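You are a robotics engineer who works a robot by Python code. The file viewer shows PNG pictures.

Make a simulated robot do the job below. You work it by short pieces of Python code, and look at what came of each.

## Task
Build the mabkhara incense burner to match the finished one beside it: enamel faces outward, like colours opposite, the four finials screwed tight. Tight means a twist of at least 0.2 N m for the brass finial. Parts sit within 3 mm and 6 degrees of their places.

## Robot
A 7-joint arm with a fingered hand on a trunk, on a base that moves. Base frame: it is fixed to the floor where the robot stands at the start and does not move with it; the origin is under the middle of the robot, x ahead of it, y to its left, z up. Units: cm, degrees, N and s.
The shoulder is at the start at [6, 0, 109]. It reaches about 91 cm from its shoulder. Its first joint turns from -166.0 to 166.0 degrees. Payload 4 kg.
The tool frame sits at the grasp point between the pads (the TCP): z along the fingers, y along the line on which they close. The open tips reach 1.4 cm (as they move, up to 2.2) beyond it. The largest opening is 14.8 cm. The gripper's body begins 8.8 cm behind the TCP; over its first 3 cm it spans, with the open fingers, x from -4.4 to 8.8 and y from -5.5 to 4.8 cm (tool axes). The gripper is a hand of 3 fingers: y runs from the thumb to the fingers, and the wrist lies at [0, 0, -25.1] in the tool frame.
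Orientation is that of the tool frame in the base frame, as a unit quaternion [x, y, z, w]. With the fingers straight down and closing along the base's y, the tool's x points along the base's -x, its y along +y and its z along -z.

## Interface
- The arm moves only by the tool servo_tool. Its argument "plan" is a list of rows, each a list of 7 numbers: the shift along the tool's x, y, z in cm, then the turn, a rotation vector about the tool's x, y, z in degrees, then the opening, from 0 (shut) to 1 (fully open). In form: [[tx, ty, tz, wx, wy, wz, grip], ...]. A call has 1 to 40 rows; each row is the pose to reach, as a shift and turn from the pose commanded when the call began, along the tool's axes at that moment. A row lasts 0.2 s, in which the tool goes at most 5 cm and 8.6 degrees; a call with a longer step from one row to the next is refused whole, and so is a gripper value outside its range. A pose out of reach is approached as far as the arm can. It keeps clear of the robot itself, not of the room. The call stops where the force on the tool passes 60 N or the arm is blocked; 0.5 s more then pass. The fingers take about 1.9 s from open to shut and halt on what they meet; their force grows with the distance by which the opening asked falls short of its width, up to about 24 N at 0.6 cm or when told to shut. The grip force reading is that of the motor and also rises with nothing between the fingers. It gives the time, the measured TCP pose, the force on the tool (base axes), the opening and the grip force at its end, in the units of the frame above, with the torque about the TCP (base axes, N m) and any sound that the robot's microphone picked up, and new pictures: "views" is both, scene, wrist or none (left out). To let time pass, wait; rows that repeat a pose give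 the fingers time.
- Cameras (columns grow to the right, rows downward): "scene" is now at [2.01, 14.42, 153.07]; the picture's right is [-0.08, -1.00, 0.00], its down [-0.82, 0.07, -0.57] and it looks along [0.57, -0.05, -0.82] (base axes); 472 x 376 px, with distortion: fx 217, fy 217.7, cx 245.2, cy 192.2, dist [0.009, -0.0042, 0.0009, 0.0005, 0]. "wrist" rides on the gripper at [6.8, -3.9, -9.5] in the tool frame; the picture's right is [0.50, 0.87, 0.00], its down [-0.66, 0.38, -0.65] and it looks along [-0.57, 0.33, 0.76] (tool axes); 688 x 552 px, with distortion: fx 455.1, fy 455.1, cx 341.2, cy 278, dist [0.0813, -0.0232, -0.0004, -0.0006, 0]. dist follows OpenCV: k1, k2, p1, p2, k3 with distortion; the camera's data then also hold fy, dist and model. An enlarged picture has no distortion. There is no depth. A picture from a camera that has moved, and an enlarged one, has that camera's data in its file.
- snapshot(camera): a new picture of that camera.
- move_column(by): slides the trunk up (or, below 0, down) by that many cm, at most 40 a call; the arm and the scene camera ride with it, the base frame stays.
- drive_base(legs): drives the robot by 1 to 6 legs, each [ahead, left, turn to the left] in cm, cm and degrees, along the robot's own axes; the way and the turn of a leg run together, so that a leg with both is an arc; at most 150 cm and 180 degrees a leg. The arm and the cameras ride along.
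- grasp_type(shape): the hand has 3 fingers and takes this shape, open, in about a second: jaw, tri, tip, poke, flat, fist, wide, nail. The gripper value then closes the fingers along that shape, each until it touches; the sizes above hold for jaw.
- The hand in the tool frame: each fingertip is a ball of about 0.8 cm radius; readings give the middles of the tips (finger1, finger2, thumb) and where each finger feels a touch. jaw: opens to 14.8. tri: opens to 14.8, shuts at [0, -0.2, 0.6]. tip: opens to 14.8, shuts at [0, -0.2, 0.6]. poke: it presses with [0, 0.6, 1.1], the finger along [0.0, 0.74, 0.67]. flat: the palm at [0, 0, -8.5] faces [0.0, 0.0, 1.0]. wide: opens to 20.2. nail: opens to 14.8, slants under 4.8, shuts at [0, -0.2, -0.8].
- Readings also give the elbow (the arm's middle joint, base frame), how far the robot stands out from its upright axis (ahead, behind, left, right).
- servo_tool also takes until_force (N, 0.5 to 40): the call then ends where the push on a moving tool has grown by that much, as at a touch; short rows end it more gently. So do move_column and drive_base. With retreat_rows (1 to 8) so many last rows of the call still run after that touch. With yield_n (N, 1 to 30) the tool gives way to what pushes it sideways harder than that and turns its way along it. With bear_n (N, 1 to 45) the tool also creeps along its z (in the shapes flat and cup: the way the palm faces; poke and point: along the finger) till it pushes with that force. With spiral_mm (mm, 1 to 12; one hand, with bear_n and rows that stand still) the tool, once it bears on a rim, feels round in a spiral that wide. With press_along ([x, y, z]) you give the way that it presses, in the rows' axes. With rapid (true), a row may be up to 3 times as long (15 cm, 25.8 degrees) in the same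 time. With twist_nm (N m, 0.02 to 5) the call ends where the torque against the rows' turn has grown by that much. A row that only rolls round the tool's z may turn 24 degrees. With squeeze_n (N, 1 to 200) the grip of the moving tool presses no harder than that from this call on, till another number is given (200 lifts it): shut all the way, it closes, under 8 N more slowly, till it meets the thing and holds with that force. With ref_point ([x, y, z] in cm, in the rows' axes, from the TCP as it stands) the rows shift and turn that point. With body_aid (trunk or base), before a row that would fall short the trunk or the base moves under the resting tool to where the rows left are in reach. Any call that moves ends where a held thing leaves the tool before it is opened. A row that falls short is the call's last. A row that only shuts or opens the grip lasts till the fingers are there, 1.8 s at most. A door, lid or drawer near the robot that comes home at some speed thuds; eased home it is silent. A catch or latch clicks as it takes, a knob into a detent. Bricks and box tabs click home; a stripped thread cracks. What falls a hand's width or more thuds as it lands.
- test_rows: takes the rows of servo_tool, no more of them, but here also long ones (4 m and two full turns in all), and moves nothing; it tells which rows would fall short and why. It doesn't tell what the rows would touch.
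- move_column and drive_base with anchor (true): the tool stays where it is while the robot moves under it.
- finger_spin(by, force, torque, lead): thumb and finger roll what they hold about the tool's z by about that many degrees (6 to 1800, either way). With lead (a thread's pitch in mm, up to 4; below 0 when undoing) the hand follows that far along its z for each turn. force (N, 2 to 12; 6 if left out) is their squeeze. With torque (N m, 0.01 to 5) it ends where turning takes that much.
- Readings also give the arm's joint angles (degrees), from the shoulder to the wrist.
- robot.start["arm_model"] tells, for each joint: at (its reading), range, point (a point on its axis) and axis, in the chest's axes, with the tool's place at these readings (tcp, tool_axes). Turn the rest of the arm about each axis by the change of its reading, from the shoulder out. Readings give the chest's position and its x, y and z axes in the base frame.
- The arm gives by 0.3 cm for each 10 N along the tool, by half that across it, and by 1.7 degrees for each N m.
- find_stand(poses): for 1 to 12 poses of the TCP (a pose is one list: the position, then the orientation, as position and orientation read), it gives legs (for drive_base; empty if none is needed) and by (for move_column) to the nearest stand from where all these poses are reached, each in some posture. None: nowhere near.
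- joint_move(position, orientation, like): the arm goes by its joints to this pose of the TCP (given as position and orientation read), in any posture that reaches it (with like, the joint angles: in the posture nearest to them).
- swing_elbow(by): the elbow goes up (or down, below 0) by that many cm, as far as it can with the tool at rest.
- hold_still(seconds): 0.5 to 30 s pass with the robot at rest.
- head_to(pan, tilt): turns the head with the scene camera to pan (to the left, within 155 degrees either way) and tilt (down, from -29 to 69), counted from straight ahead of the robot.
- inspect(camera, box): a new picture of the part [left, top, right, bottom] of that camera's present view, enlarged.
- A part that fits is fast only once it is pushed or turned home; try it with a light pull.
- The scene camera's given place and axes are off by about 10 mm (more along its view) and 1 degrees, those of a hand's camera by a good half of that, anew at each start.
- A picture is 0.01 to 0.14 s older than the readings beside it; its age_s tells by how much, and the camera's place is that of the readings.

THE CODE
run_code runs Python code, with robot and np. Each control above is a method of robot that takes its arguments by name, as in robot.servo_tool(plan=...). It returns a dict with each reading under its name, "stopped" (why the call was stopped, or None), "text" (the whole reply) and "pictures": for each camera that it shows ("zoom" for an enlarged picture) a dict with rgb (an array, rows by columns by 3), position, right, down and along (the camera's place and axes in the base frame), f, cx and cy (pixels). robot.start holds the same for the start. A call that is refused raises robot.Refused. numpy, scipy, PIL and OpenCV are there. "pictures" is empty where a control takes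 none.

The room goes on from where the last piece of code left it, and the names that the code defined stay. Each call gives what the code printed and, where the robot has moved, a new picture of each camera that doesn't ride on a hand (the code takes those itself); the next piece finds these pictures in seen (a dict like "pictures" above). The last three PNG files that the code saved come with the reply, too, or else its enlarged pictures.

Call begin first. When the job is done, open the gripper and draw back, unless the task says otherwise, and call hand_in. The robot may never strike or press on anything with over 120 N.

Request:
begin()

```text
The code runs in /workdir/runs/start0.
t: 0.0
position: [35.34, -30.66, 119.89]
orientation: [0.0, 1.0, 0.0, 0.0]
contact_force: [0.5, -0.3, -0.3]
torque: [0.02, 0.01, 0.0]
grip_width: 14.79
grip_force: 0.1
shape: jaw
fingertips: [[7.04, 4.13, 0.61], [-7.1, 4.1, 0.63], [0.06, -8.2, 0.62]]
joint angles: [52.4, 11.2, 7.6, 79.0, -1.5, 89.9, -135.0]
elbow: [12.33, -7.69, 141.5]
trunk travel left (down, up): [-52.5, 6.5]
robot x, y, heading: [0.03, 0.25, 0.2]
stands out: [43.6, 28.5, 32.8, 39.7]
chest position: [0.15, 0.1, 108.89]
chest axes: [[1.0, 0.0, 0.0], [0.0, 1.0, 0.0], [0.0, 0.0, 1.0]]
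head pan, tilt: [-4.8, 55.3]
at 0 s; pictures: scene
```

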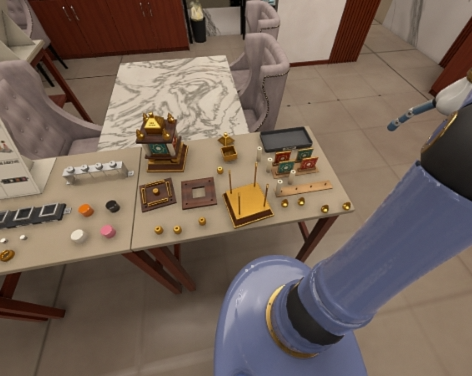

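```python
print(robot.start.keys())
for k,v in robot.start.items():
    if k not in('pictures','text'): print(k,v)
p=robot.start['pictures']['scene']
print({k:v for k,v in p.items() if k!='rgb'})
r=robot.inspect(camera='scene',box=[125,100,245,200])
r=robot.inspect(camera='scene',box=[205,115,365,235])
r=robot.inspect(camera='scene',box=[125,165,245,250])
print(r['text'])
print({k:v for k,v in r['pictures']['zoom'].items() if k!='rgb'}, r['pictures']['zoom']['rgb'].shape)
```

```text
dict_keys(['stopped', 'text', 't', 'position', 'orientation', 'contact_force', 'torque', 'grip_width', 'grip_force', 'shape', 'fingertips', 'joint angles', 'elbow', 'trunk travel left (down, up)', 'robot x, y, heading', 'stands out', 'chest position', 'chest axes', 'head pan, tilt', 'pictures', 'arm_model'])
stopped None
t 0.0
position [35.34, -30.66, 119.89]
orientation [0.0, 1.0, 0.0, 0.0]
contact_force [0.5, -0.3, -0.3]
torque [0.02, 0.01, 0.0]
grip_width 14.79
grip_force 0.1
shape jaw
fingertips [[7.04, 4.13, 0.61], [-7.1, 4.1, 0.63], [0.06, -8.2, 0.62]]
joint angles [52.4, 11.2, 7.6, 79.0, -1.5, 89.9, -135.0]
elbow [12.33, -7.69, 141.5]
trunk travel left (down, up) [-52.5, 6.5]
robot x, y, heading [0.03, 0.25, 0.2]
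stands out [43.6, 28.5, 32.8, 39.7]
chest position [0.15, 0.1, 108.89]
chest axes [[1.0, 0.0, 0.0], [0.0, 1.0, 0.0], [0.0, 0.0, 1.0]]
head pan, tilt [-4.8, 55.3]
arm_model {'at': [52.41, 11.19, 7.56, 78.96, -1.46, 89.94, -134.98], 'range': [[-164.0, 164.0], [-84.0, 118.0], [-147.0, 147.0], [2.0, 147.0], [-164.0, 164.0], [-115.0, 115.0], [-172.0, 172.0]], 'point': [[6.0, 0.0, -16.17], [6.0, 0.0, 0.02], [7.19, -1.55, 9.93], [12.53, -7.69, 32.34], [19.78, -15.08, 35.98], [35.33, -30.63, 35.96], [35.33, -30.63, 28.96]], 'axis': [[0.0, 0.0, -1.0], [0.7924, 0.61, 0.0], [0.1183, -0.1537, 0.981], [0.7068, 0.7069, 0.0255], [0.7072, -0.7071, -0.0009], [0.7071, 0.7072, 0.0], [0.0001, -0.0001, -1.0]], 'slides': [False, False, False, False, False, False, False], 'tcp': [35.34, -30.63, 10.89], 'tool_axes': [[-1.0, 0.0002, -0.0001], [0.0002, 1.0, -0.0001], [0.0001, -0.0001, -1.0]]}
{'position': array([  2.01,  14.42, 153.07]), 'right': array([-0.0842, -0.9965,  0.    ]), 'down': array([-0.8197,  0.0692, -0.5686]), 'along': array([ 0.5666, -0.0479, -0.8226]), 'f': 217.0, 'cx': 245.2, 'cy': 192.2, 'fy': 217.7, 'dist': array([ 0.009 , -0.0042,  0.0009,  0.0005,  0.    ]), 'model': 'radial', 'age_s': 0.026}
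3.94 times; it has an f, cx and cy of its own
{'position': array([  2.01,  14.42, 153.07]), 'right': array([-0.0842, -0.9965,  0.    ]), 'down': array([-0.8197,  0.0692, -0.5686]), 'along': array([ 0.5666, -0.0479, -0.8226]), 'f': 854.5, 'cx': 472.5, 'cy': 128.2, 'age_s': 0.026} (376, 472, 3)
at 0 s; pictures: 002_zoom.png, 003_zoom.png, 004_zoom.png
```

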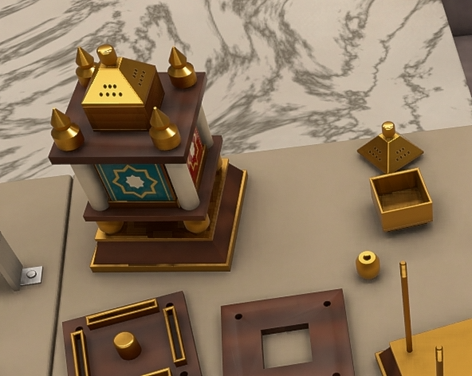

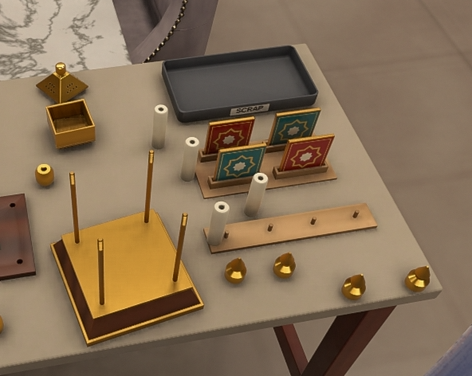

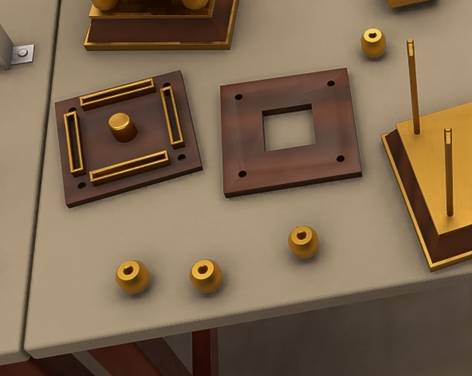

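```python
import cv2, os, time
from PIL import Image
from scipy.spatial.transform import Rotation as Rot
def save(img,name,scale=1):
    im=Image.fromarray(np.asarray(img).astype(np.uint8))
    if scale!=1: im=im.resize((int(im.width*scale),int(im.height*scale)),Image.LANCZOS)
    im.save(name)
def ray(p,u,v):
    fx=p['f']; fy=p.get('fy',fx)
    if 'dist' in p and p['dist'] is not None:
        K=np.array([[fx,0,p['cx']],[0,fy,p['cy']],[0,0,1.]])
        x,y=cv2.undistortPoints(np.array([[[u,v]]],float),K,np.array(p['dist'],float))[0,0]
    else:
        x=(u-p['cx'])/fx; y=(v-p['cy'])/fy
    d=np.array(p['along'])+x*np.array(p['right'])+y*np.array(p['down'])
    return np.array(p['position'],float), d/np.linalg.norm(d)
def onz(p,u,v,z):
    o,d=ray(p,u,v); return o+d*(z-o[2])/d[2]
def proj(p,P):
    P=np.atleast_2d(np.array(P,float))-np.array(p['position'])
    X=np.stack([P@p['right'],P@p['down'],P@p['along']],1)
    fx=p['f']; fy=p.get('fy',fx)
    K=np.array([[fx,0,p['cx']],[0,fy,p['cy']],[0,0,1.]])
    dist=np.array(p['dist'],float) if 'dist' in p and p['dist'] is not None else np.zeros(5)
    return cv2.projectPoints(X,np.zeros(3),np.zeros(3),K,dist)[0][:,0]
def tri(obs):
    A=np.zeros((3,3));b=np.zeros(3)
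    rs=[ray(*o) for o in obs]
    for o,d in rs:
        M=np.eye(3)-np.outer(d,d);A+=M;b+=M@o
    P=np.linalg.solve(A,b)
    return P,[float(np.linalg.norm(np.cross(P-o,d))) for o,d in rs]
np.set_printoptions(precision=2,suppress=True,linewidth=160)
z1=robot.inspect(camera='scene',box=[125,108,203,172])['pictures']['zoom']
z2=robot.inspect(camera='scene',box=[250,122,330,186])['pictures']['zoom']
z3=robot.inspect(camera='scene',box=[270,165,360,225])['pictures']['zoom']
save(z1['rgb'],'a.png',2);save(z2['rgb'],'b.png',2);save(z3['rgb'],'c.png',2)
p=robot.start['pictures']['scene']
for uv in [(132,252),(353,210),(308,126),(248,205),(165,165),(198,193),(157,195)]:
    print(uv,onz(p,*uv,75))
```

```text
(132, 252) [32.82 53.5  75.  ]
(353, 210) [ 43.18 -33.73  75.  ]
(308, 126) [ 97.09 -28.46  75.  ]
(248, 205) [49.19  9.25 75.  ]
(165, 165) [74.74 46.79 75.  ]
(198, 193) [57.1  30.43 75.  ]
(157, 195) [57.55 48.07 75.  ]
at 0 s; pictures: a.png, b.png, c.png
```

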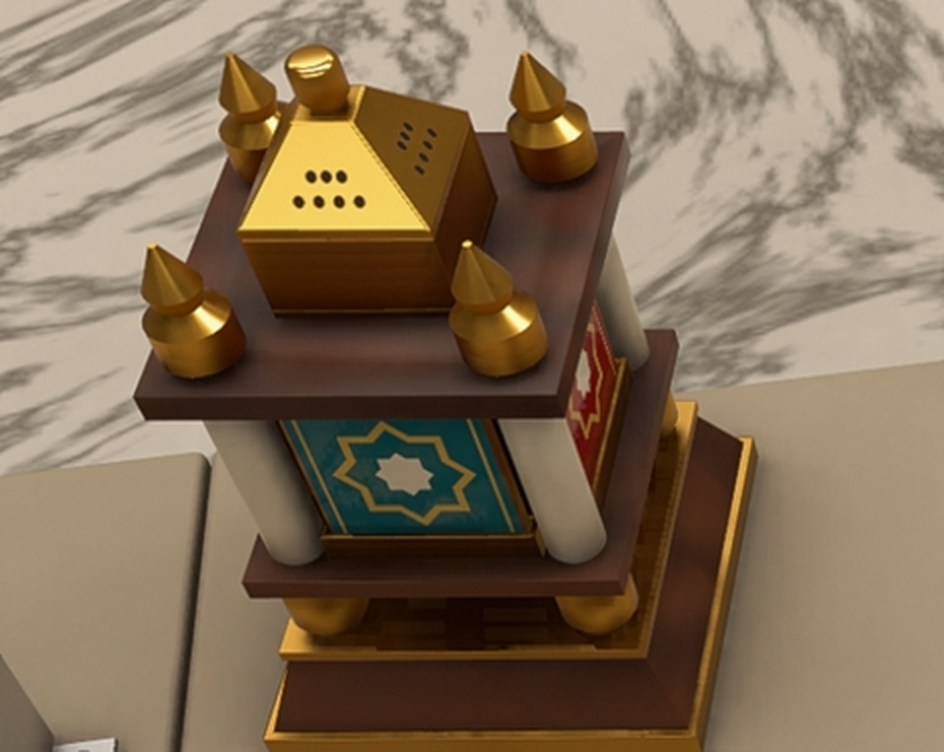

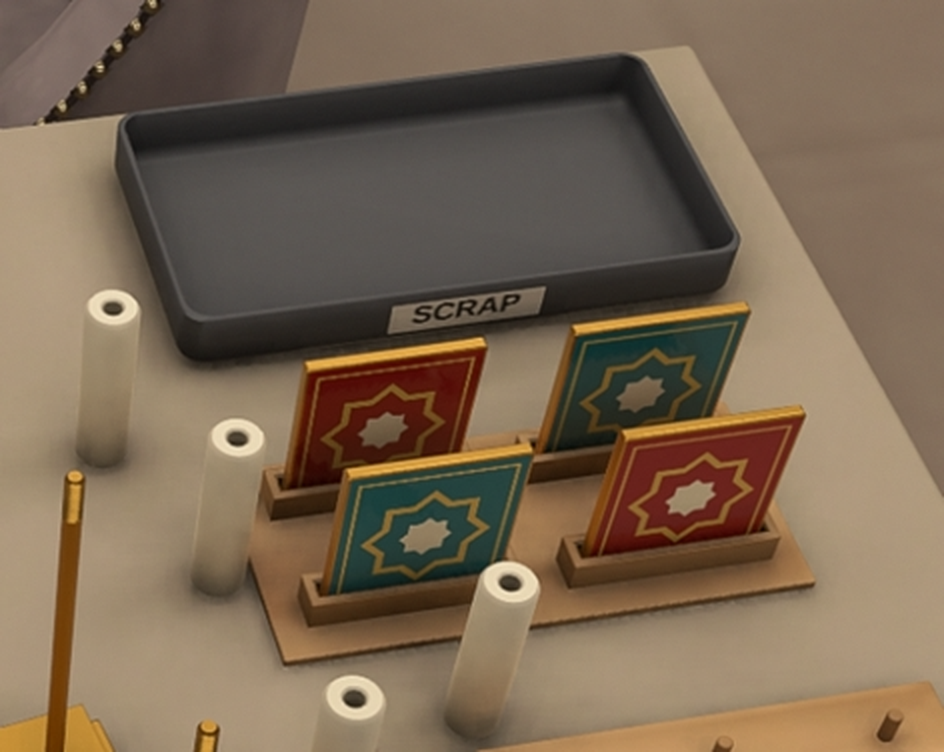

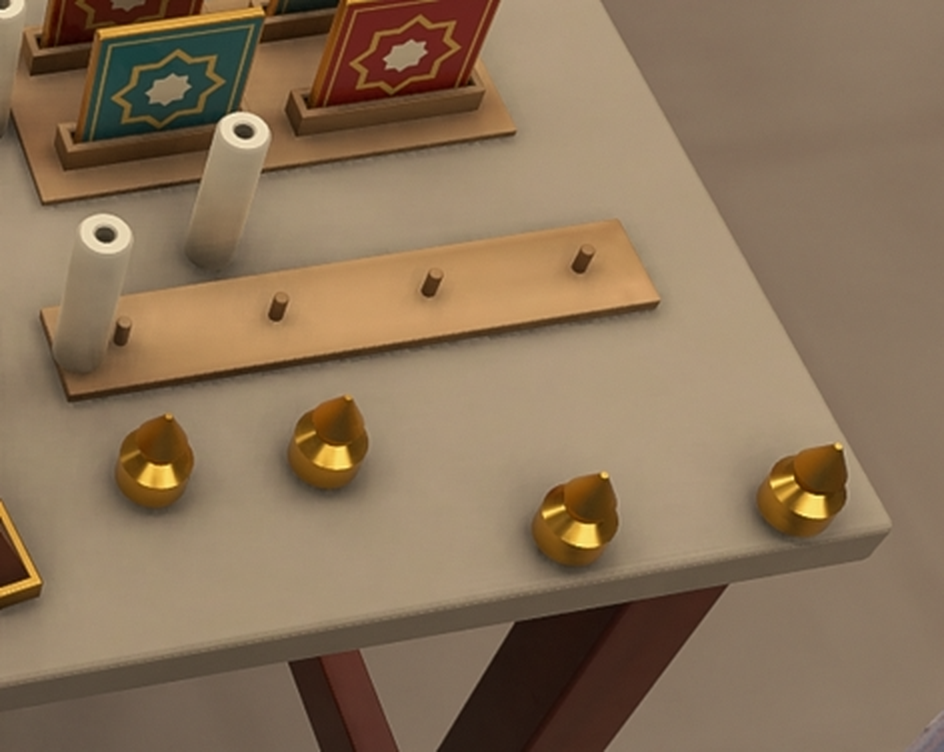

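```python
S={'last':robot.start,'grip':1.0}
def upd(r):
    if 'position' in r: S['last']=r
    return r
def pose():
    r=S['last']; return np.array(r['position'],float), Rot.from_quat(r['orientation'])
def Rdown(yaw=0):
    return Rot.from_euler('z',yaw,degrees=True)*Rot.from_quat([0,1,0,0])
def mkrows(P,R,grip=None,step=4.0,astep=7.0,frm=None):
    p0,R0=pose() if frm is None else frm
    if R is None: R=R0
    if P is None: P=p0
    g=S['grip'] if grip is None else grip
    d=R0.inv().apply(np.array(P,float)-p0); w=np.degrees((R0.inv()*R).as_rotvec())
    n=int(max(1,np.ceil(np.linalg.norm(d)/step),np.ceil(np.linalg.norm(w)/astep)))
    return [list(d*i/n)+list(w*i/n)+[g] for i in range(1,n+1)]
def brief(r):
    R=Rot.from_quat(r['orientation']); zz=R.apply([0,0,1]); yy=R.apply([0,1,0])
    print('t%.0f'%r['t'],'pos',np.array(r['position']),'yaw %.1f'%(np.degrees(np.arctan2(-yy[0],yy[1]))),'z',zz,'F',r['contact_force'],'T',r['torque'],'w',r['grip_width'],'gf',r['grip_force'],'STOP:' +str(r['stopped']) if r['stopped'] else '')
def go(P=None,R=None,grip=None,step=4.0,astep=7.0,quiet=False,**kw):
    if grip is not None: S['grip']=grip
    p0,R0=pose()
    if P is None: P=p0
    if R is None: R=R0
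    for it in range(5):
        rows=mkrows(P,R,None,step,astep)
        r=upd(robot.servo_tool(plan=[[float(x) for x in a] for a in rows[:40]],**kw))
        if len(rows)<=40 or r['stopped']: break
    if not quiet: brief(r)
    return r
def wsnap(name=None,scale=1):
    p=robot.snapshot(camera='wrist')['pictures']['wrist']
    if name: save(p['rgb'],name,scale)
    return p
W={}
W[0]=wsnap('w0.png')
print({k:v for k,v in W[0].items() if k!='rgb'})
for P in [[40,-15,115],[40,5,115],[40,30,118]]:
    print(robot.test_rows(plan=[[float(x) for x in mkrows(P,Rdown(0))[-1]]])['text'])
```

```text
{'position': array([ 28.59, -34.62, 129.39]), 'right': array([-0.5 ,  0.87, -0.  ]), 'down': array([0.66, 0.38, 0.65]), 'along': array([ 0.57,  0.33, -0.76]), 'f': 455.1, 'cx': 341.2, 'cy': 278.0, 'fy': 455.1, 'dist': array([ 0.08, -0.02, -0.  , -0.  ,  0.  ]), 'model': 'radial', 'age_s': 0.046}
every row is in reach
fingertips at the last pose, as now bent (base frame): [[32.9, -10.9, 114.4], [47.1, -10.9, 114.4], [40.0, -23.2, 114.4]]
every row is in reach
fingertips at the last pose, as now bent (base frame): [[32.9, 9.1, 114.4], [47.1, 9.1, 114.4], [40.0, -3.2, 114.4]]
every row is in reach
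fingertips at the last pose, as now bent (base frame): [[32.9, 34.1, 117.4], [47.1, 34.1, 117.4], [40.0, 21.8, 117.4]]
at 0 s; pictures: scene, w0.png
```

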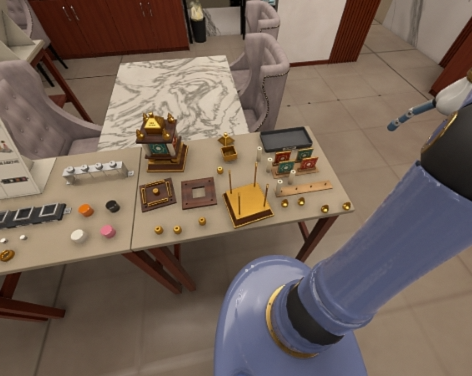

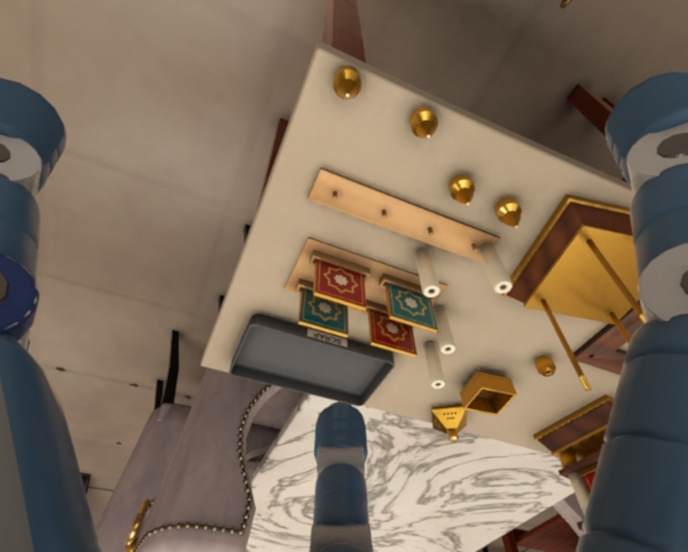

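```python
ps=robot.start['pictures']['scene']
print(tri([(z3,890/2,527/2),(W[0],320,44)]))
print(tri([(z3,838/2,446/2),(W[0],347,95)]))
print(tri([(z3,104/2,234/2),(W[0],503,287)]))
print(tri([(z2,75/2,477/2),(W[0],588,387)]))
def shot(name=None,scale=1):
    r=robot.snapshot(camera='wrist'); p=r['pictures']['wrist']
    p['tcp']=pose()
    if name: save(p['rgb'],name,scale)
    return p
W[0]['tcp']=pose()
print(robot.snapshot(camera='wrist').keys())
go([38,-12,112],Rdown(0)); W[1]=shot('w1.png')
go([38,8,112],Rdown(0)); W[2]=shot('w2.png')
go([40,28,114],Rdown(0)); W[3]=shot('w3.png')
print(S['last']['text'])
```

```text
(array([ 39.91, -30.43,  81.62]), [0.04772448924659499, 0.047724489246591485])
(array([ 40.96, -26.83,  86.36]), [0.3093776313705842, 0.3093776313705907])
(array([48.86, -2.01, 91.07]), [0.4221940177965166, 0.42219401779651694])
(array([ 49.93,   6.79, 100.52]), [0.30209286734592494, 0.3020928673459309])
dict_keys(['stopped', 'text', 'taken', 'pictures'])
t2 pos [ 37.95 -11.89 111.94] yaw -0.1 z [-0. -0. -1.] F [0.3, -0.4, 0.8] T [-0.03, 0.0, 0.0] w 14.79 gf 0.0 
t3 pos [ 37.85   7.86 112.16] yaw -0.0 z [ 0.   -0.01 -1.  ] F [-0.3, 0.0, -0.5] T [0.01, 0.01, 0.02] w 14.79 gf 0.1 
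t5 pos [ 40.23  28.19 114.12] yaw -0.0 z [-0.    0.01 -1.  ] F [-0.3, -0.6, 0.0] T [0.03, 0.02, 0.01] w 14.79 gf 0.1 
t: 4.9
position: [40.23, 28.19, 114.12]
orientation: [0.0, 1.0, 0.004, -0.001]
contact_force: [-0.3, -0.6, 0.0]
torque: [0.03, 0.02, 0.01]
grip_width: 14.79
grip_force: 0.1
shape: jaw
fingertips: [[7.04, 4.13, 0.61], [-7.1, 4.1, 0.63], [0.06, -8.2, 0.62]]
joint angles: [-0.6, 20.0, 51.2, 84.8, -15.2, 82.4, -37.8]
elbow: [19.75, 3.0, 139.83]
joints allow a turn about the tool's z of: [220.0, -170.0]
trunk travel left (down, up): [-52.5, 6.5]
robot x, y, heading: [0.03, 0.25, 0.2]
stands out: [48.6, 28.5, 33.5, 26.1]
chest position: [0.14, 0.09, 108.87]
chest axes: [[1.0, 0.0, 0.0001], [0.0, 1.0, 0.0001], [-0.0001, -0.0001, 1.0]]
head pan, tilt: [-4.8, 55.3]
at 5 s; pictures: scene, w1.png, w2.png, w3.png
```

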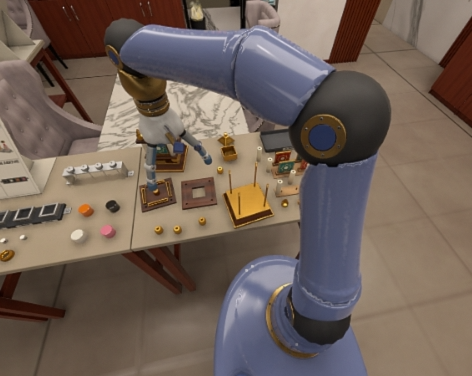

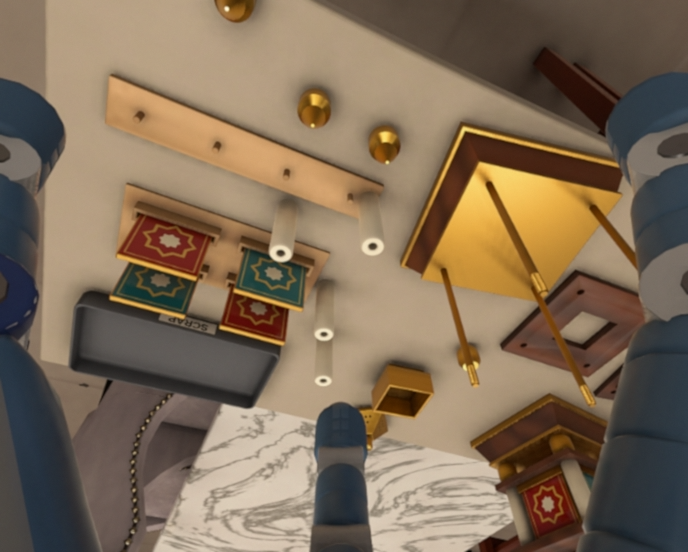

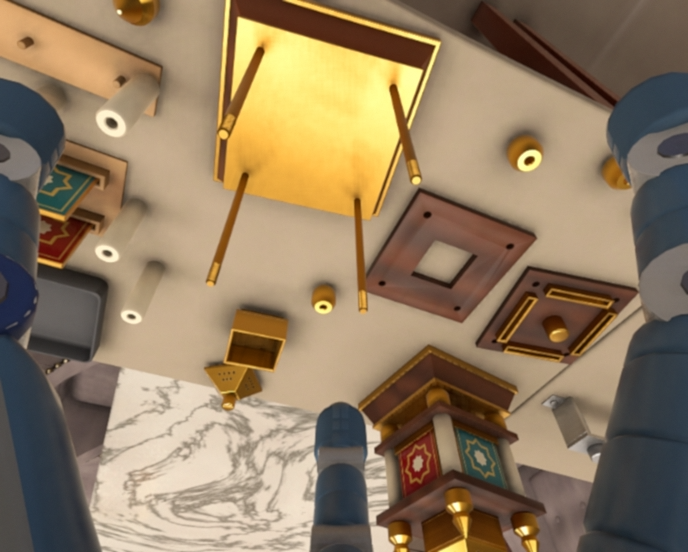

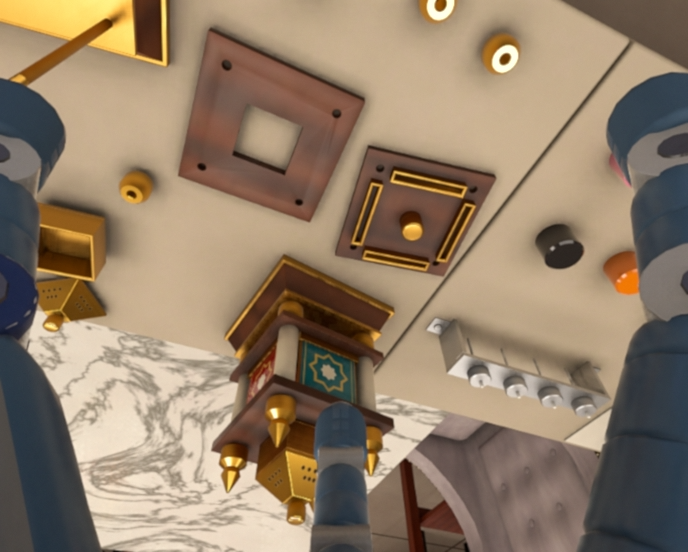

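```python
F={}
def T(name,obs):
    P,e=tri(obs);F[name]=P;print(name,P,np.array(e))
T('th1',[(W[1],581,292),(W[2],427,214),(W[3],227,65)])
T('th2',[(W[2],509,246),(W[3],337,113)])
T('th3',[(W[2],458,308),(W[3],299,202)])
T('th4',[(W[1],527,343),(W[2],382,278),(W[3],202,166)])
T('tube1',[(W[0],503,287),(W[1],372,246),(W[2],111,123)])
T('tube2',[(W[0],431,291),(W[1],281,253)])
T('tube3',[(W[0],448,349),(W[1],324,333),(W[2],107,253)])
T('tube4',[(W[0],437,384),(W[1],323,380),(W[2],131,316)])
T('bead4',[(W[2],323,305),(W[3],131,193)])
T('rodFR',[(W[1],541,289),(W[2],224,134)])
T('rodBR',[(W[0],588,387),(W[1],475,383),(W[2],210,283)])
T('rodBL',[(W[1],592,402),(W[2],363,309)])
a=robot.inspect(camera='wrist',box=[200,240,420,540])['pictures']['zoom']
b=robot.inspect(camera='wrist',box=[320,130,510,290])['pictures']['zoom']
c=robot.inspect(camera='wrist',box=[160,20,380,230])['pictures']['zoom']
print(a['rgb'].shape,b['rgb'].shape)
```

```text
th1 [47.29 22.23 85.64] [0.09 0.06 0.1 ]
th2 [46.29 31.34 85.7 ] [0.01 0.01]
th3 [55.18 32.27 86.08] [0.09 0.09]
th4 [56.1  23.17 85.68] [0.19 0.21 0.35]
tube1 [48.82 -2.91 92.41] [0.21 0.12 0.18]
tube2 [53.24 -8.97 92.11] [0.08 0.08]
tube3 [60.3  -1.06 91.89] [0.17 0.14 0.2 ]
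tube4 [66.84  2.33 91.81] [0.17 0.08 0.15]
bead4 [60.9  18.76 87.54] [0.09 0.09]
rodFR [ 41.45   3.66 101.06] [0.15 0.15]
rodBR [ 50.03   6.05 101.43] [0.33 0.09 0.3 ]
rodBL [ 47.75  15.08 101.25] [0.11 0.11]
(548, 688, 3) (548, 688, 3)
at 5 s; pictures: 021_zoom.png, 022_zoom.png, 023_zoom.png
```

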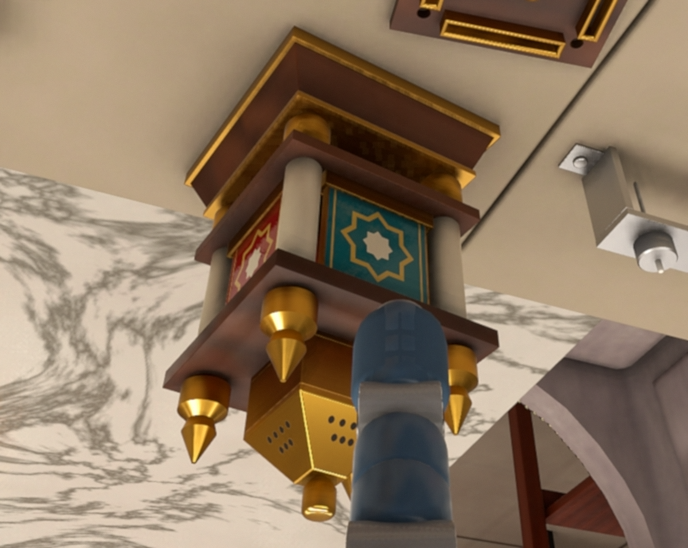

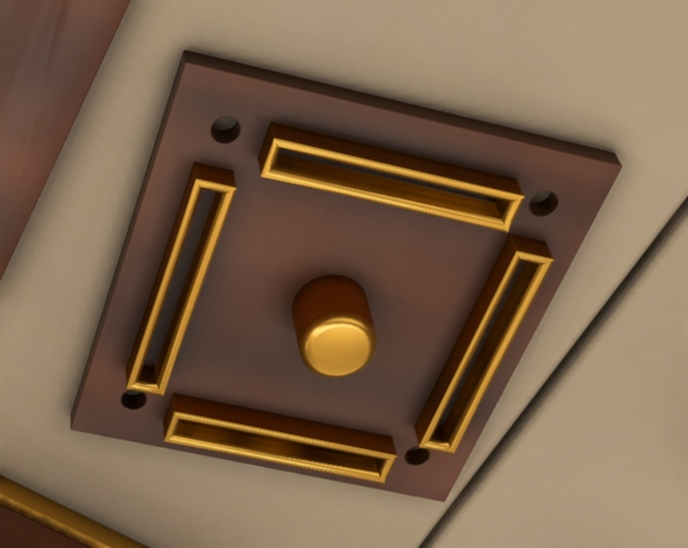

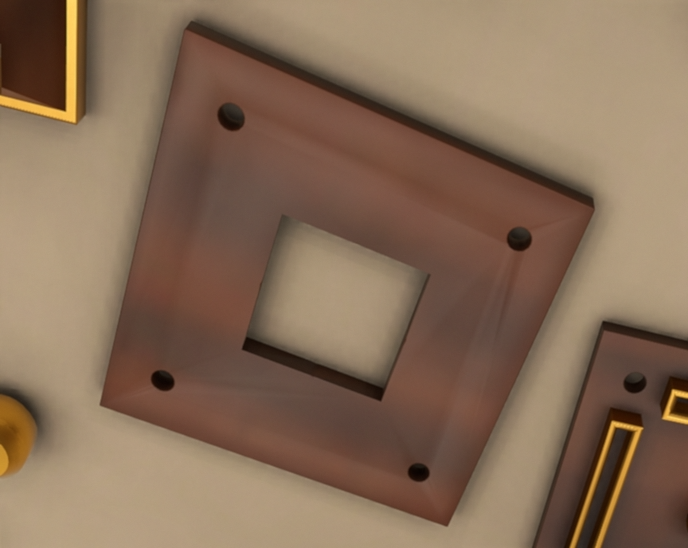

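```python
r=robot.snapshot(camera='wrist')['pictures']['wrist']
p0,R0=pose()
print(R0.inv().apply(r['position']-p0), R0.inv().apply(np.array([r['right'],r['down'],r['along']])).round(4).tolist())
print(r['position'].tolist(),r['right'].tolist(),r['down'].tolist(),r['along'].tolist(),r['dist'].tolist())
for i in range(4):
    p0,R0=W[i]['tcp']; r=W[i]
    print(R0.inv().apply(r['position']-p0).round(3).tolist(), R0.inv().apply(np.array([r['right'],r['down'],r['along']])).round(4).tolist())
print(onz(W[3],438,5,87.5),onz(W[3],505,58,87.5),onz(W[2],530,160,87.5))
for uv in [(226,129),(543,203),(417,456),(133,399)]: print(onz(b,*uv,85.5))
for uv in [(231,117),(519,239),(418,472),(163,380)]: print(onz(c,*uv,85.7))
```

```text
[ 6.69 -3.99 -9.5 ] [[0.4973, 0.8676, 0.0006], [-0.6571, 0.3772, -0.6526], [-0.5664, 0.324, 0.7578]]
[33.56, 24.12, 123.6] [-0.4973, 0.8676, 0.0073] [0.6584, 0.372, 0.6543] [0.5649, 0.3301, -0.7563] [0.0813, -0.0232, -0.0004, -0.0006, 0.0]
[6.75, -3.96, -9.5] [[0.4998, 0.8661, 0.0007], [-0.6555, 0.3788, -0.6533], [-0.5661, 0.3261, 0.7571]]
[6.792, -4.103, -9.582] [[0.4999, 0.8661, 0.0006], [-0.6545, 0.3784, -0.6545], [-0.567, 0.3268, 0.756]]
[6.67, -3.946, -9.366] [[0.5001, 0.866, -0.0019], [-0.6549, 0.3768, -0.6551], [-0.5666, 0.3288, 0.7555]]
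[6.689, -3.994, -9.499] [[0.4973, 0.8676, 0.0006], [-0.6571, 0.3772, -0.6526], [-0.5664, 0.324, 0.7578]]
[36.03 33.42 87.5 ] [36.28 39.74 87.5 ] [38.38 25.34 87.5 ]
[48.77 37.26 85.5 ]
[46.33 46.07 85.5 ]
[55.22 48.56 85.5 ]
[57.68 39.7  85.5 ]
[47.4  22.19 85.7 ]
[46.36 31.33 85.7 ]
[55.52 32.33 85.7 ]
[56.55 23.21 85.7 ]
at 5 s; pictures: none, as the robot has not moved
```

```python
def chk():
    r=robot.snapshot(camera='wrist')['pictures']['wrist']
    p0,R0=pose()
    print(p0,S['last']['orientation'],r['position'],R0.inv().apply(r['position']-p0).round(3).tolist(), R0.inv().apply(np.array([r['right'],r['along']])).round(4).tolist())
for i in range(2):
    upd(robot.hold_still(seconds=0.5)); chk()
go([40,28,110],Rdown(0)); chk()
for i in range(3):
    upd(robot.hold_still(seconds=0.5)); chk()
go([40,28,110],Rdown(-30)); chk()
for i in range(3):
    upd(robot.hold_still(seconds=0.5)); chk()
```

```text
[ 40.24  28.16 114.11] [0.0, 1.0, 0.005, 0.0] [ 33.52  24.09 123.73] [6.72, -3.974, -9.66] [[0.4996, 0.8662, 0.0004], [-0.5661, 0.3262, 0.757]]
[ 40.24  28.15 114.11] [0.0, 1.0, 0.005, 0.0] [ 33.52  24.08 123.73] [6.72, -3.974, -9.66] [[0.4996, 0.8662, 0.0004], [-0.5662, 0.3262, 0.7569]]
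t7 pos [ 39.94  27.98 109.9 ] yaw -0.0 z [-0.  0. -1.] F [-0.2, -0.2, -0.4] T [0.02, -0.01, 0.0] w 14.79 gf 0.0 
[ 39.94  27.98 109.9 ] [0.0, 1.0, 0.0, -0.001] [ 33.34  24.04 119.4 ] [6.619, -3.94, -9.487] [[0.4995, 0.8663, -0.0007], [-0.5679, 0.3281, 0.7549]]
[ 39.94  27.97 109.93] [0.0, 1.0, 0.001, -0.001] [ 33.33  24.02 119.43] [6.629, -3.931, -9.495] [[0.4991, 0.8665, 0.0005], [-0.5681, 0.3268, 0.7553]]
[ 39.94  27.97 109.94] [0.0, 1.0, 0.001, -0.001] [ 33.33  24.02 119.43] [6.629, -3.931, -9.485] [[0.4992, 0.8665, 0.0005], [-0.5681, 0.3268, 0.7553]]
[ 39.94  27.97 109.94] [0.0, 1.0, 0.001, -0.001] [ 33.33  24.02 119.43] [6.629, -3.931, -9.485] [[0.4991, 0.8665, 0.0005], [-0.568, 0.3268, 0.7553]]
t10 pos [ 40.04  27.83 110.08] yaw -30.0 z [ 0.   -0.01 -1.  ] F [-0.1, 0.3, -0.3] T [0.0, -0.03, -0.02] w 14.79 gf 0.1 
[ 40.04  27.83 110.08] [0.259, 0.966, -0.004, 0.003] [ 32.15  27.9  119.42] [6.793, -3.944, -9.37] [[0.4986, 0.8668, -0.0017], [-0.5657, 0.3268, 0.7571]]
[ 40.02  27.84 110.09] [0.259, 0.966, -0.003, 0.004] [ 32.22  27.89 119.45] [6.692, -3.894, -9.408] [[0.5004, 0.8658, -0.0009], [-0.5653, 0.3276, 0.7571]]
[ 40.02  27.84 110.08] [0.258, 0.966, -0.002, 0.004] [ 32.23  27.89 119.45] [6.695, -3.858, -9.422] [[0.4992, 0.8665, 0.0011], [-0.5661, 0.3252, 0.7574]]
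[ 40.02  27.84 110.08] [0.258, 0.966, -0.002, 0.004] [ 32.22  27.89 119.45] [6.704, -3.863, -9.422] [[0.4992, 0.8665, 0.0011], [-0.566, 0.3253, 0.7574]]
at 11 s; pictures: scene
```

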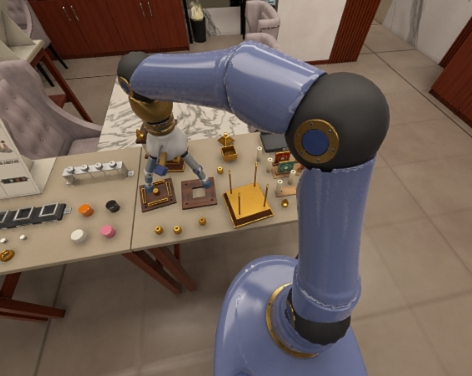

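```python
CAM_T=np.array([6.75,-3.9,-9.5])
_r=np.array([0.5,0.8660,0]);_a=np.array([-0.5665,0.3271,0.7563]);_a/=np.linalg.norm(_a);_d=np.cross(_a,_r)
CAM_R=Rot.from_matrix(np.array([_r,_d,_a]).T)
S['cmd']=pose(); S['n']=1
def meas():
    r=S['last']; return np.array(r['position'],float), Rot.from_quat(r['orientation'])
def pose(): return S['cmd']
def resync():
    S['cmd']=meas(); S['n']=1
def fuse():
    pm,Rm=meas(); pc,Rc=S['cmd']; S['n']+=1; a=max(1/S['n'],0.12)
    S['res']=(pm-pc,np.degrees((Rm*Rc.inv()).as_rotvec()))
    if np.linalg.norm(pm-pc)>0.6 or np.linalg.norm(S['res'][1])>2: print('BIG RES',S['res']); resync(); return
    S['cmd']=(pc+a*(pm-pc), Rot.from_rotvec(a*(Rm*Rc.inv()).as_rotvec())*Rc)
def rows_do(rows,fz=True,**kw):
    pc,Rc=S['cmd']
    r=upd(robot.servo_tool(plan=[[float(x) for x in a] for a in rows],**kw))
    l=np.array(rows[-1],float); S['grip']=float(l[6])
    if r['stopped'] or any(k in kw for k in ('bear_n','yield_n','spiral_mm','retreat_rows')): resync()
    else:
        S['cmd']=(pc+Rc.apply(l[:3]),Rc*Rot.from_rotvec(np.radians(l[3:6])))
        if fz: fuse()
    return r
def go(P=None,R=None,grip=None,step=4.0,astep=7.0,quiet=False,hold=0,fz=True,**kw):
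    if grip is not None: S['grip']=grip
    p0,R0=pose()
    if P is None: P=p0
    if R is None: R=R0
    for it in range(5):
        rows=mkrows(P,R,None,step,astep); rows+= [rows[-1]]*hold
        r=rows_do(rows[:40],fz=fz,**kw)
        if len(rows)<=40 or r['stopped']: break
    if not quiet: brief(r)
    return r
def camfrom(tp,p):
    P,R=tp; M=(R*CAM_R).as_matrix()
    q=dict(p); q.update(position=P+R.apply(CAM_T),right=M[:,0],down=M[:,1],along=M[:,2],tcp=tp,rawcam=(np.array(p['position']),np.array([p['right'],p['down'],p['along']]).T),meas=meas())
    return q
def shot(name=None,scale=1):
    p=camfrom(pose(),robot.snapshot(camera='wrist')['pictures']['wrist'])
    if name: save(p['rgb'],name,scale)
    return p
WK=dict(f=455.1,fy=455.1,cx=341.2,cy=278.0,dist=np.array([0.0813,-0.0232,-0.0004,-0.0006,0]))
def vcam(tp=None):
    P,R=tp or pose(); M=(R*CAM_R).as_matrix()
    return dict(WK,position=P+R.apply(CAM_T),right=M[:,0],down=M[:,1],along=M[:,2])
def zoombox(box,name=None):
    p=camfrom(pose(),robot.inspect(camera='wrist',box=[int(x) for x in box])['pictures']['zoom'])
    if name: save(p['rgb'],name)
    return p
def zoomat(P,hw=57,name=None):
    u,v=proj(vcam(),P)[0]; hh=hw*0.8
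    if not(0<u<688 and 0<v<552): return None
    u=np.clip(u,hw,688-hw);v=np.clip(v,hh,552-hh)
    return zoombox([round(u-hw),round(v-hh),round(u+hw),round(v+hh)],name)
def lookat(P,R,d,uv=(341,230)):
    v=np.array([(uv[0]-341.2)/455.1,(uv[1]-278)/455.1,1]);v/=np.linalg.norm(v)
    return np.array(P,float)-R.apply(CAM_T+CAM_R.apply(v*d))
def darkhole(z,P,rad=0.42,search=0.9):
    u,v=proj(z,P)[0]; dist=np.dot(np.array(P)-z['position'],z['along']); s=z['f']/dist
    g=cv2.GaussianBlur(z['rgb'].astype(np.float32),(0,0),1.0)[:,:,0]
    best=None
    yy,xx=np.mgrid[:g.shape[0],:g.shape[1]]
    win=(xx-u)**2+(yy-v)**2<((search+rad)*s)**2
    if win.sum()<50: return None
    lo,hi=np.percentile(g[win],1),np.percentile(g[win],97)
    c=[]
    for t in np.linspace(lo,hi,26)[1:-1]:
        cs,_=cv2.findContours((g<t).astype(np.uint8),cv2.RETR_LIST,cv2.CHAIN_APPROX_NONE)
        for k in cs:
            A=cv2.contourArea(k)
            if not(0.35*np.pi*(rad*s)**2<A<1.6*np.pi*(rad*s)**2): continue
            e=cv2.fitEllipse(k); (x,y),(a,b),an=e
            if np.hypot(x-u,y-v)>search*s or not(0.7*rad*s<max(a,b)/2<1.35*rad*s): continue
            q=k[:,0].astype(float)-[x,y]; an=np.radians(an); q=q@np.array([[np.cos(an),-np.sin(an)],[np.sin(an),np.cos(an)]])
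            err=np.std(np.hypot(q[:,0]/(a/2),q[:,1]/(b/2)))
            if g[int(np.clip(y,0,g.shape[0]-1)),int(np.clip(x,0,g.shape[1]-1))]>t+0.3*(hi-lo): continue
            c.append((err,x,y,max(a,b)/s,e))
    if not c: return None
    c.sort(key=lambda a:a[0])
    return c[0] if c[0][0]<0.045 else None
def montage(ims,name,cols=4,size=(230,184)):
    ims=[cv2.resize(np.asarray(i),size,interpolation=cv2.INTER_AREA) for i in ims]
    while len(ims)%cols: ims.append(np.zeros_like(ims[0]))
    save(np.vstack([np.hstack(ims[i:i+cols]) for i in range(0,len(ims),cols)]),name)
PT={'th1':[47.4,22.2,85.7],'th2':[46.35,31.33,85.7],'th3':[55.4,32.3,85.7],'th4':[56.4,23.2,85.7],'b1':[36.28,39.74,87.5],'b2':[36.03,33.42,87.5],'b3':[38.38,25.34,87.5],'b4':[60.9,18.76,87.5],
'lh1':[48.77,37.26,85.5],'lh2':[46.33,46.07,85.5],'lh3':[55.22,48.56,85.5],'lh4':[57.68,39.7,85.5]}
PT={k:np.array(v) for k,v in PT.items()}
VIEWS=[]
def collect(names,name='m.png',rad=0.42):
    ims=[];obs={};z=None
    for k in names:
        z_=zoomat(PT[k],57)
        if z_ is None: continue
        z=z_
        h=darkhole(z,PT[k],rad); im=z['rgb'].copy()
        if h:
            cv2.ellipse(im,h[4],(0,255,0),2); obs[k]=((h[1]-z['cx'])/z['f'],(h[2]-z['cy'])/z['f'],h[3])
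        u,v=proj(z,PT[k])[0]; cv2.circle(im,(int(u),int(v)),4,(255,0,0),-1); cv2.putText(im,k,(10,60),0,2,(255,255,255),4)
        ims.append(im)
    if name and ims: montage(ims,name)
    if z is not None: VIEWS.append(dict(obs=obs,cmd=pose(),meas=meas(),raw=z['rawcam'],j=S['last']['joint angles']))
    return obs
go(lookat([48,32,86],Rdown(0),36),Rdown(0),hold=2); print(S['res'])
t0=time.time();o=collect(list(PT));print(time.time()-t0,{k:round(v[2],2) for k,v in o.items()})
_=shot('w.png')
```

```text
t12 pos [ 36.96  25.83 106.06] yaw 0.1 z [-0.  0. -1.] F [0.3, -0.3, 1.6] T [0.03, 0.02, -0.01] w 14.79 gf 0.1 
(array([0.03, 0.2 , 0.01]), array([0.11, 0.23, 0.11]))
10.530915021896362 {'th1': np.float64(0.84), 'th2': np.float64(0.76), 'th3': np.float64(0.78), 'th4': np.float64(0.79), 'b2': np.float64(0.96), 'b3': np.float64(0.91), 'lh1': np.float64(0.81), 'lh2': np.float64(0.85)}
at 12 s; pictures: scene, m.png, w.png
```

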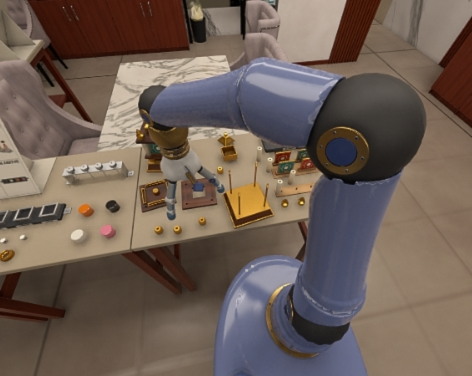

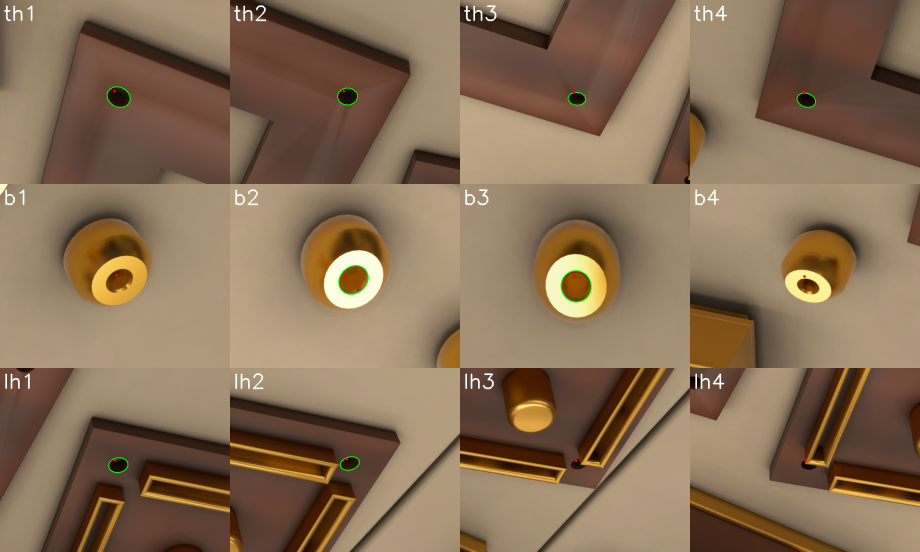

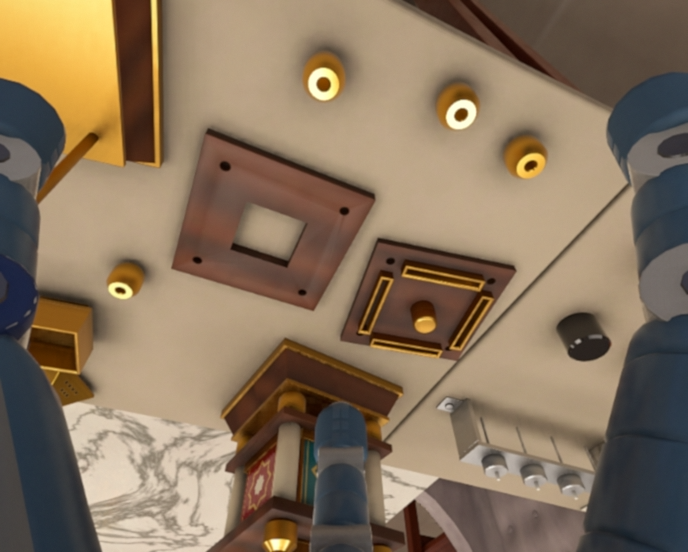

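```python
def Rt(yaw,tilt=0):
    # tilt>0: camera axis turns toward straight down
    R=Rdown(yaw); ax=(R*CAM_R).apply([1,0,0])
    return Rot.from_rotvec(np.radians(tilt)*ax)*R
print((Rt(0,20)*CAM_R).apply([0,0,1]))
def reach(P,R):
    return robot.test_rows(plan=[[float(x) for x in mkrows(P,R)[-1]]])['text'].split('\n')[0]
plan=[(-40,0,[45,30,86],36),(-80,0,[44,28,86],36),(-120,0,[42,27,86],37),(-60,22,[46,30,86],36),(0,25,[46,30,86],36),(0,-15,[50,32,86],44),(40,0,[46,31,86],38),(80,0,[46,32,86],38),(120,0,[44,31,86],39),(80,22,[46,31,86],38)]
for y,t,P,d in plan:
    R=Rt(y,t);p=lookat(P,R,d);print(y,t,p,reach(p,R))
```

```text
[ 0.31  0.18 -0.93]
-40 0 [ 32.43  32.23 106.05] every row is in reach
-80 0 [ 35.81  37.79 106.05] every row is in reach
-120 0 [ 42.02  40.34 106.87] every row is in reach
-60 22 [ 42.26  32.18 109.37] every row is in reach
0 25 [ 43.31  28.47 109.57] every row is in reach
0 -15 [ 29.52  20.2  107.22] every row is in reach
40 0 [ 41.22  17.93 107.69] every row is in reach
80 0 [ 50.74  18.92 107.69] every row is in reach
120 0 [ 56.53  23.74 108.51] every row is in reach
80 22 [ 47.62  26.51 111.32] every row is in reach
at 12 s; pictures: scene
```

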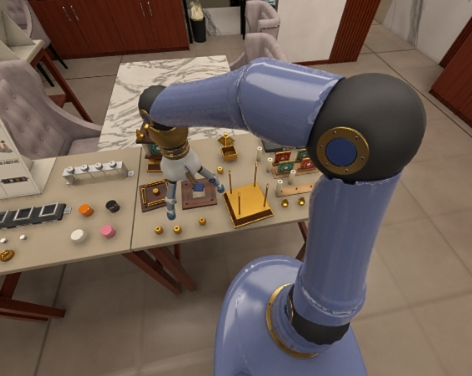

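```python
T('mFR',[(W[3],277,447),(z1,467/2,242/2)])
T('mFL',[(W[3],370,475),(z1,152/2,245/2)])
T('mBR',[(W[3],228,491),(z1,525/2,54/2)])
T('mknob',[(W[3],296,517),(z1,313/2,62/2)])
for y,t,P,d in plan[:6]:
    R=Rt(y,t);p=lookat(P,R,d);go(p,R,hold=2);print(S['res'])
    o=collect(list(PT),'m%d.png'%len(VIEWS));print({k:round(float(v[2]),2) for k,v in o.items()})
```

```text
mFR [ 60.37  35.23 107.58] [0.5 0.5]
mFL [ 65.57  46.07 104.36] [0.6 0.6]
mBR [ 68.93  34.85 107.2 ] [0.36 0.36]
mknob [ 67.72  40.31 108.33] [0.46 0.46]
t14 pos [ 32.35  32.24 105.89] yaw -40.1 z [ 0. -0. -1.] F [0.1, -0.4, -0.7] T [0.02, 0.02, 0.0] w 14.79 gf 0.0 
(array([-0.08,  0.01, -0.16]), array([-0.25, -0.03, -0.13]))
{'th1': 0.77, 'th2': 0.77, 'th3': 0.79, 'th4': 0.78, 'b1': 0.97, 'b2': 0.9, 'b4': 0.92, 'lh1': 0.83, 'lh2': 0.91}
t16 pos [ 35.68  37.81 105.99] yaw -79.9 z [-0.01 -0.   -1.  ] F [-0.5, -0.2, -0.5] T [0.02, -0.01, 0.01] w 14.79 gf 0.2 
(array([-0.13,  0.02, -0.06]), array([-0.03,  0.32,  0.14]))
{'th1': 0.77, 'th2': 0.79, 'th3': 0.81, 'th4': 0.76, 'b1': 0.94, 'b2': 0.9, 'lh1': 0.84, 'lh2': 0.99}
t18 pos [ 41.81  40.29 106.9 ] yaw -120.0 z [-0.01  0.   -1.  ] F [-0.3, 0.0, -0.6] T [0.01, 0.01, -0.01] w 14.79 gf 0.1 
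(array([-0.21, -0.05,  0.03]), array([0.18, 0.37, 0.  ]))
{'th1': 0.68, 'th4': 0.84}
t20 pos [ 42.23  32.17 109.57] yaw -58.0 z [-0.32  0.19 -0.93] F [-0.4, -0.3, 0.4] T [-0.03, 0.0, 0.05] w 14.79 gf 0.0 
(array([-0.03, -0.01,  0.2 ]), array([ 0.03, -0.  ,  0.13]))
{'th1': 0.76, 'th2': 0.79, 'th3': 0.81, 'th4': 0.78, 'b1': 0.97, 'b2': 0.93, 'b3': 0.89, 'lh1': 0.82, 'lh2': 0.9, 'lh3': 0.86, 'lh4': 0.82}
t22 pos [ 43.21  28.44 109.35] yaw 2.4 z [-0.36 -0.21 -0.91] F [0.7, 0.3, 0.4] T [0.02, -0.02, -0.01] w 14.79 gf 0.1 
(array([-0.1 , -0.03, -0.22]), array([ 0.28, -0.05,  0.07]))
{'th1': 0.82, 'th2': 0.78, 'th3': 0.79, 'th4': 0.8, 'b1': 0.93, 'b2': 0.94, 'b3': 0.92, 'lh1': 0.81, 'lh2': 0.83, 'lh3': 0.81, 'lh4': 0.82}
t24 pos [ 29.69  20.36 107.19] yaw 0.9 z [ 0.22  0.13 -0.97] F [-0.8, 0.0, 0.1] T [0.01, 0.02, 0.01] w 14.79 gf 0.0 
(array([ 0.17,  0.16, -0.03]), array([ 0.2 , -0.  ,  0.02]))
{'th1': 0.84, 'th2': 0.81, 'th3': 0.79, 'th4': 0.82, 'lh1': 0.79, 'lh2': 0.86}
at 24 s; pictures: scene, m4.png, m5.png, m6.png
```

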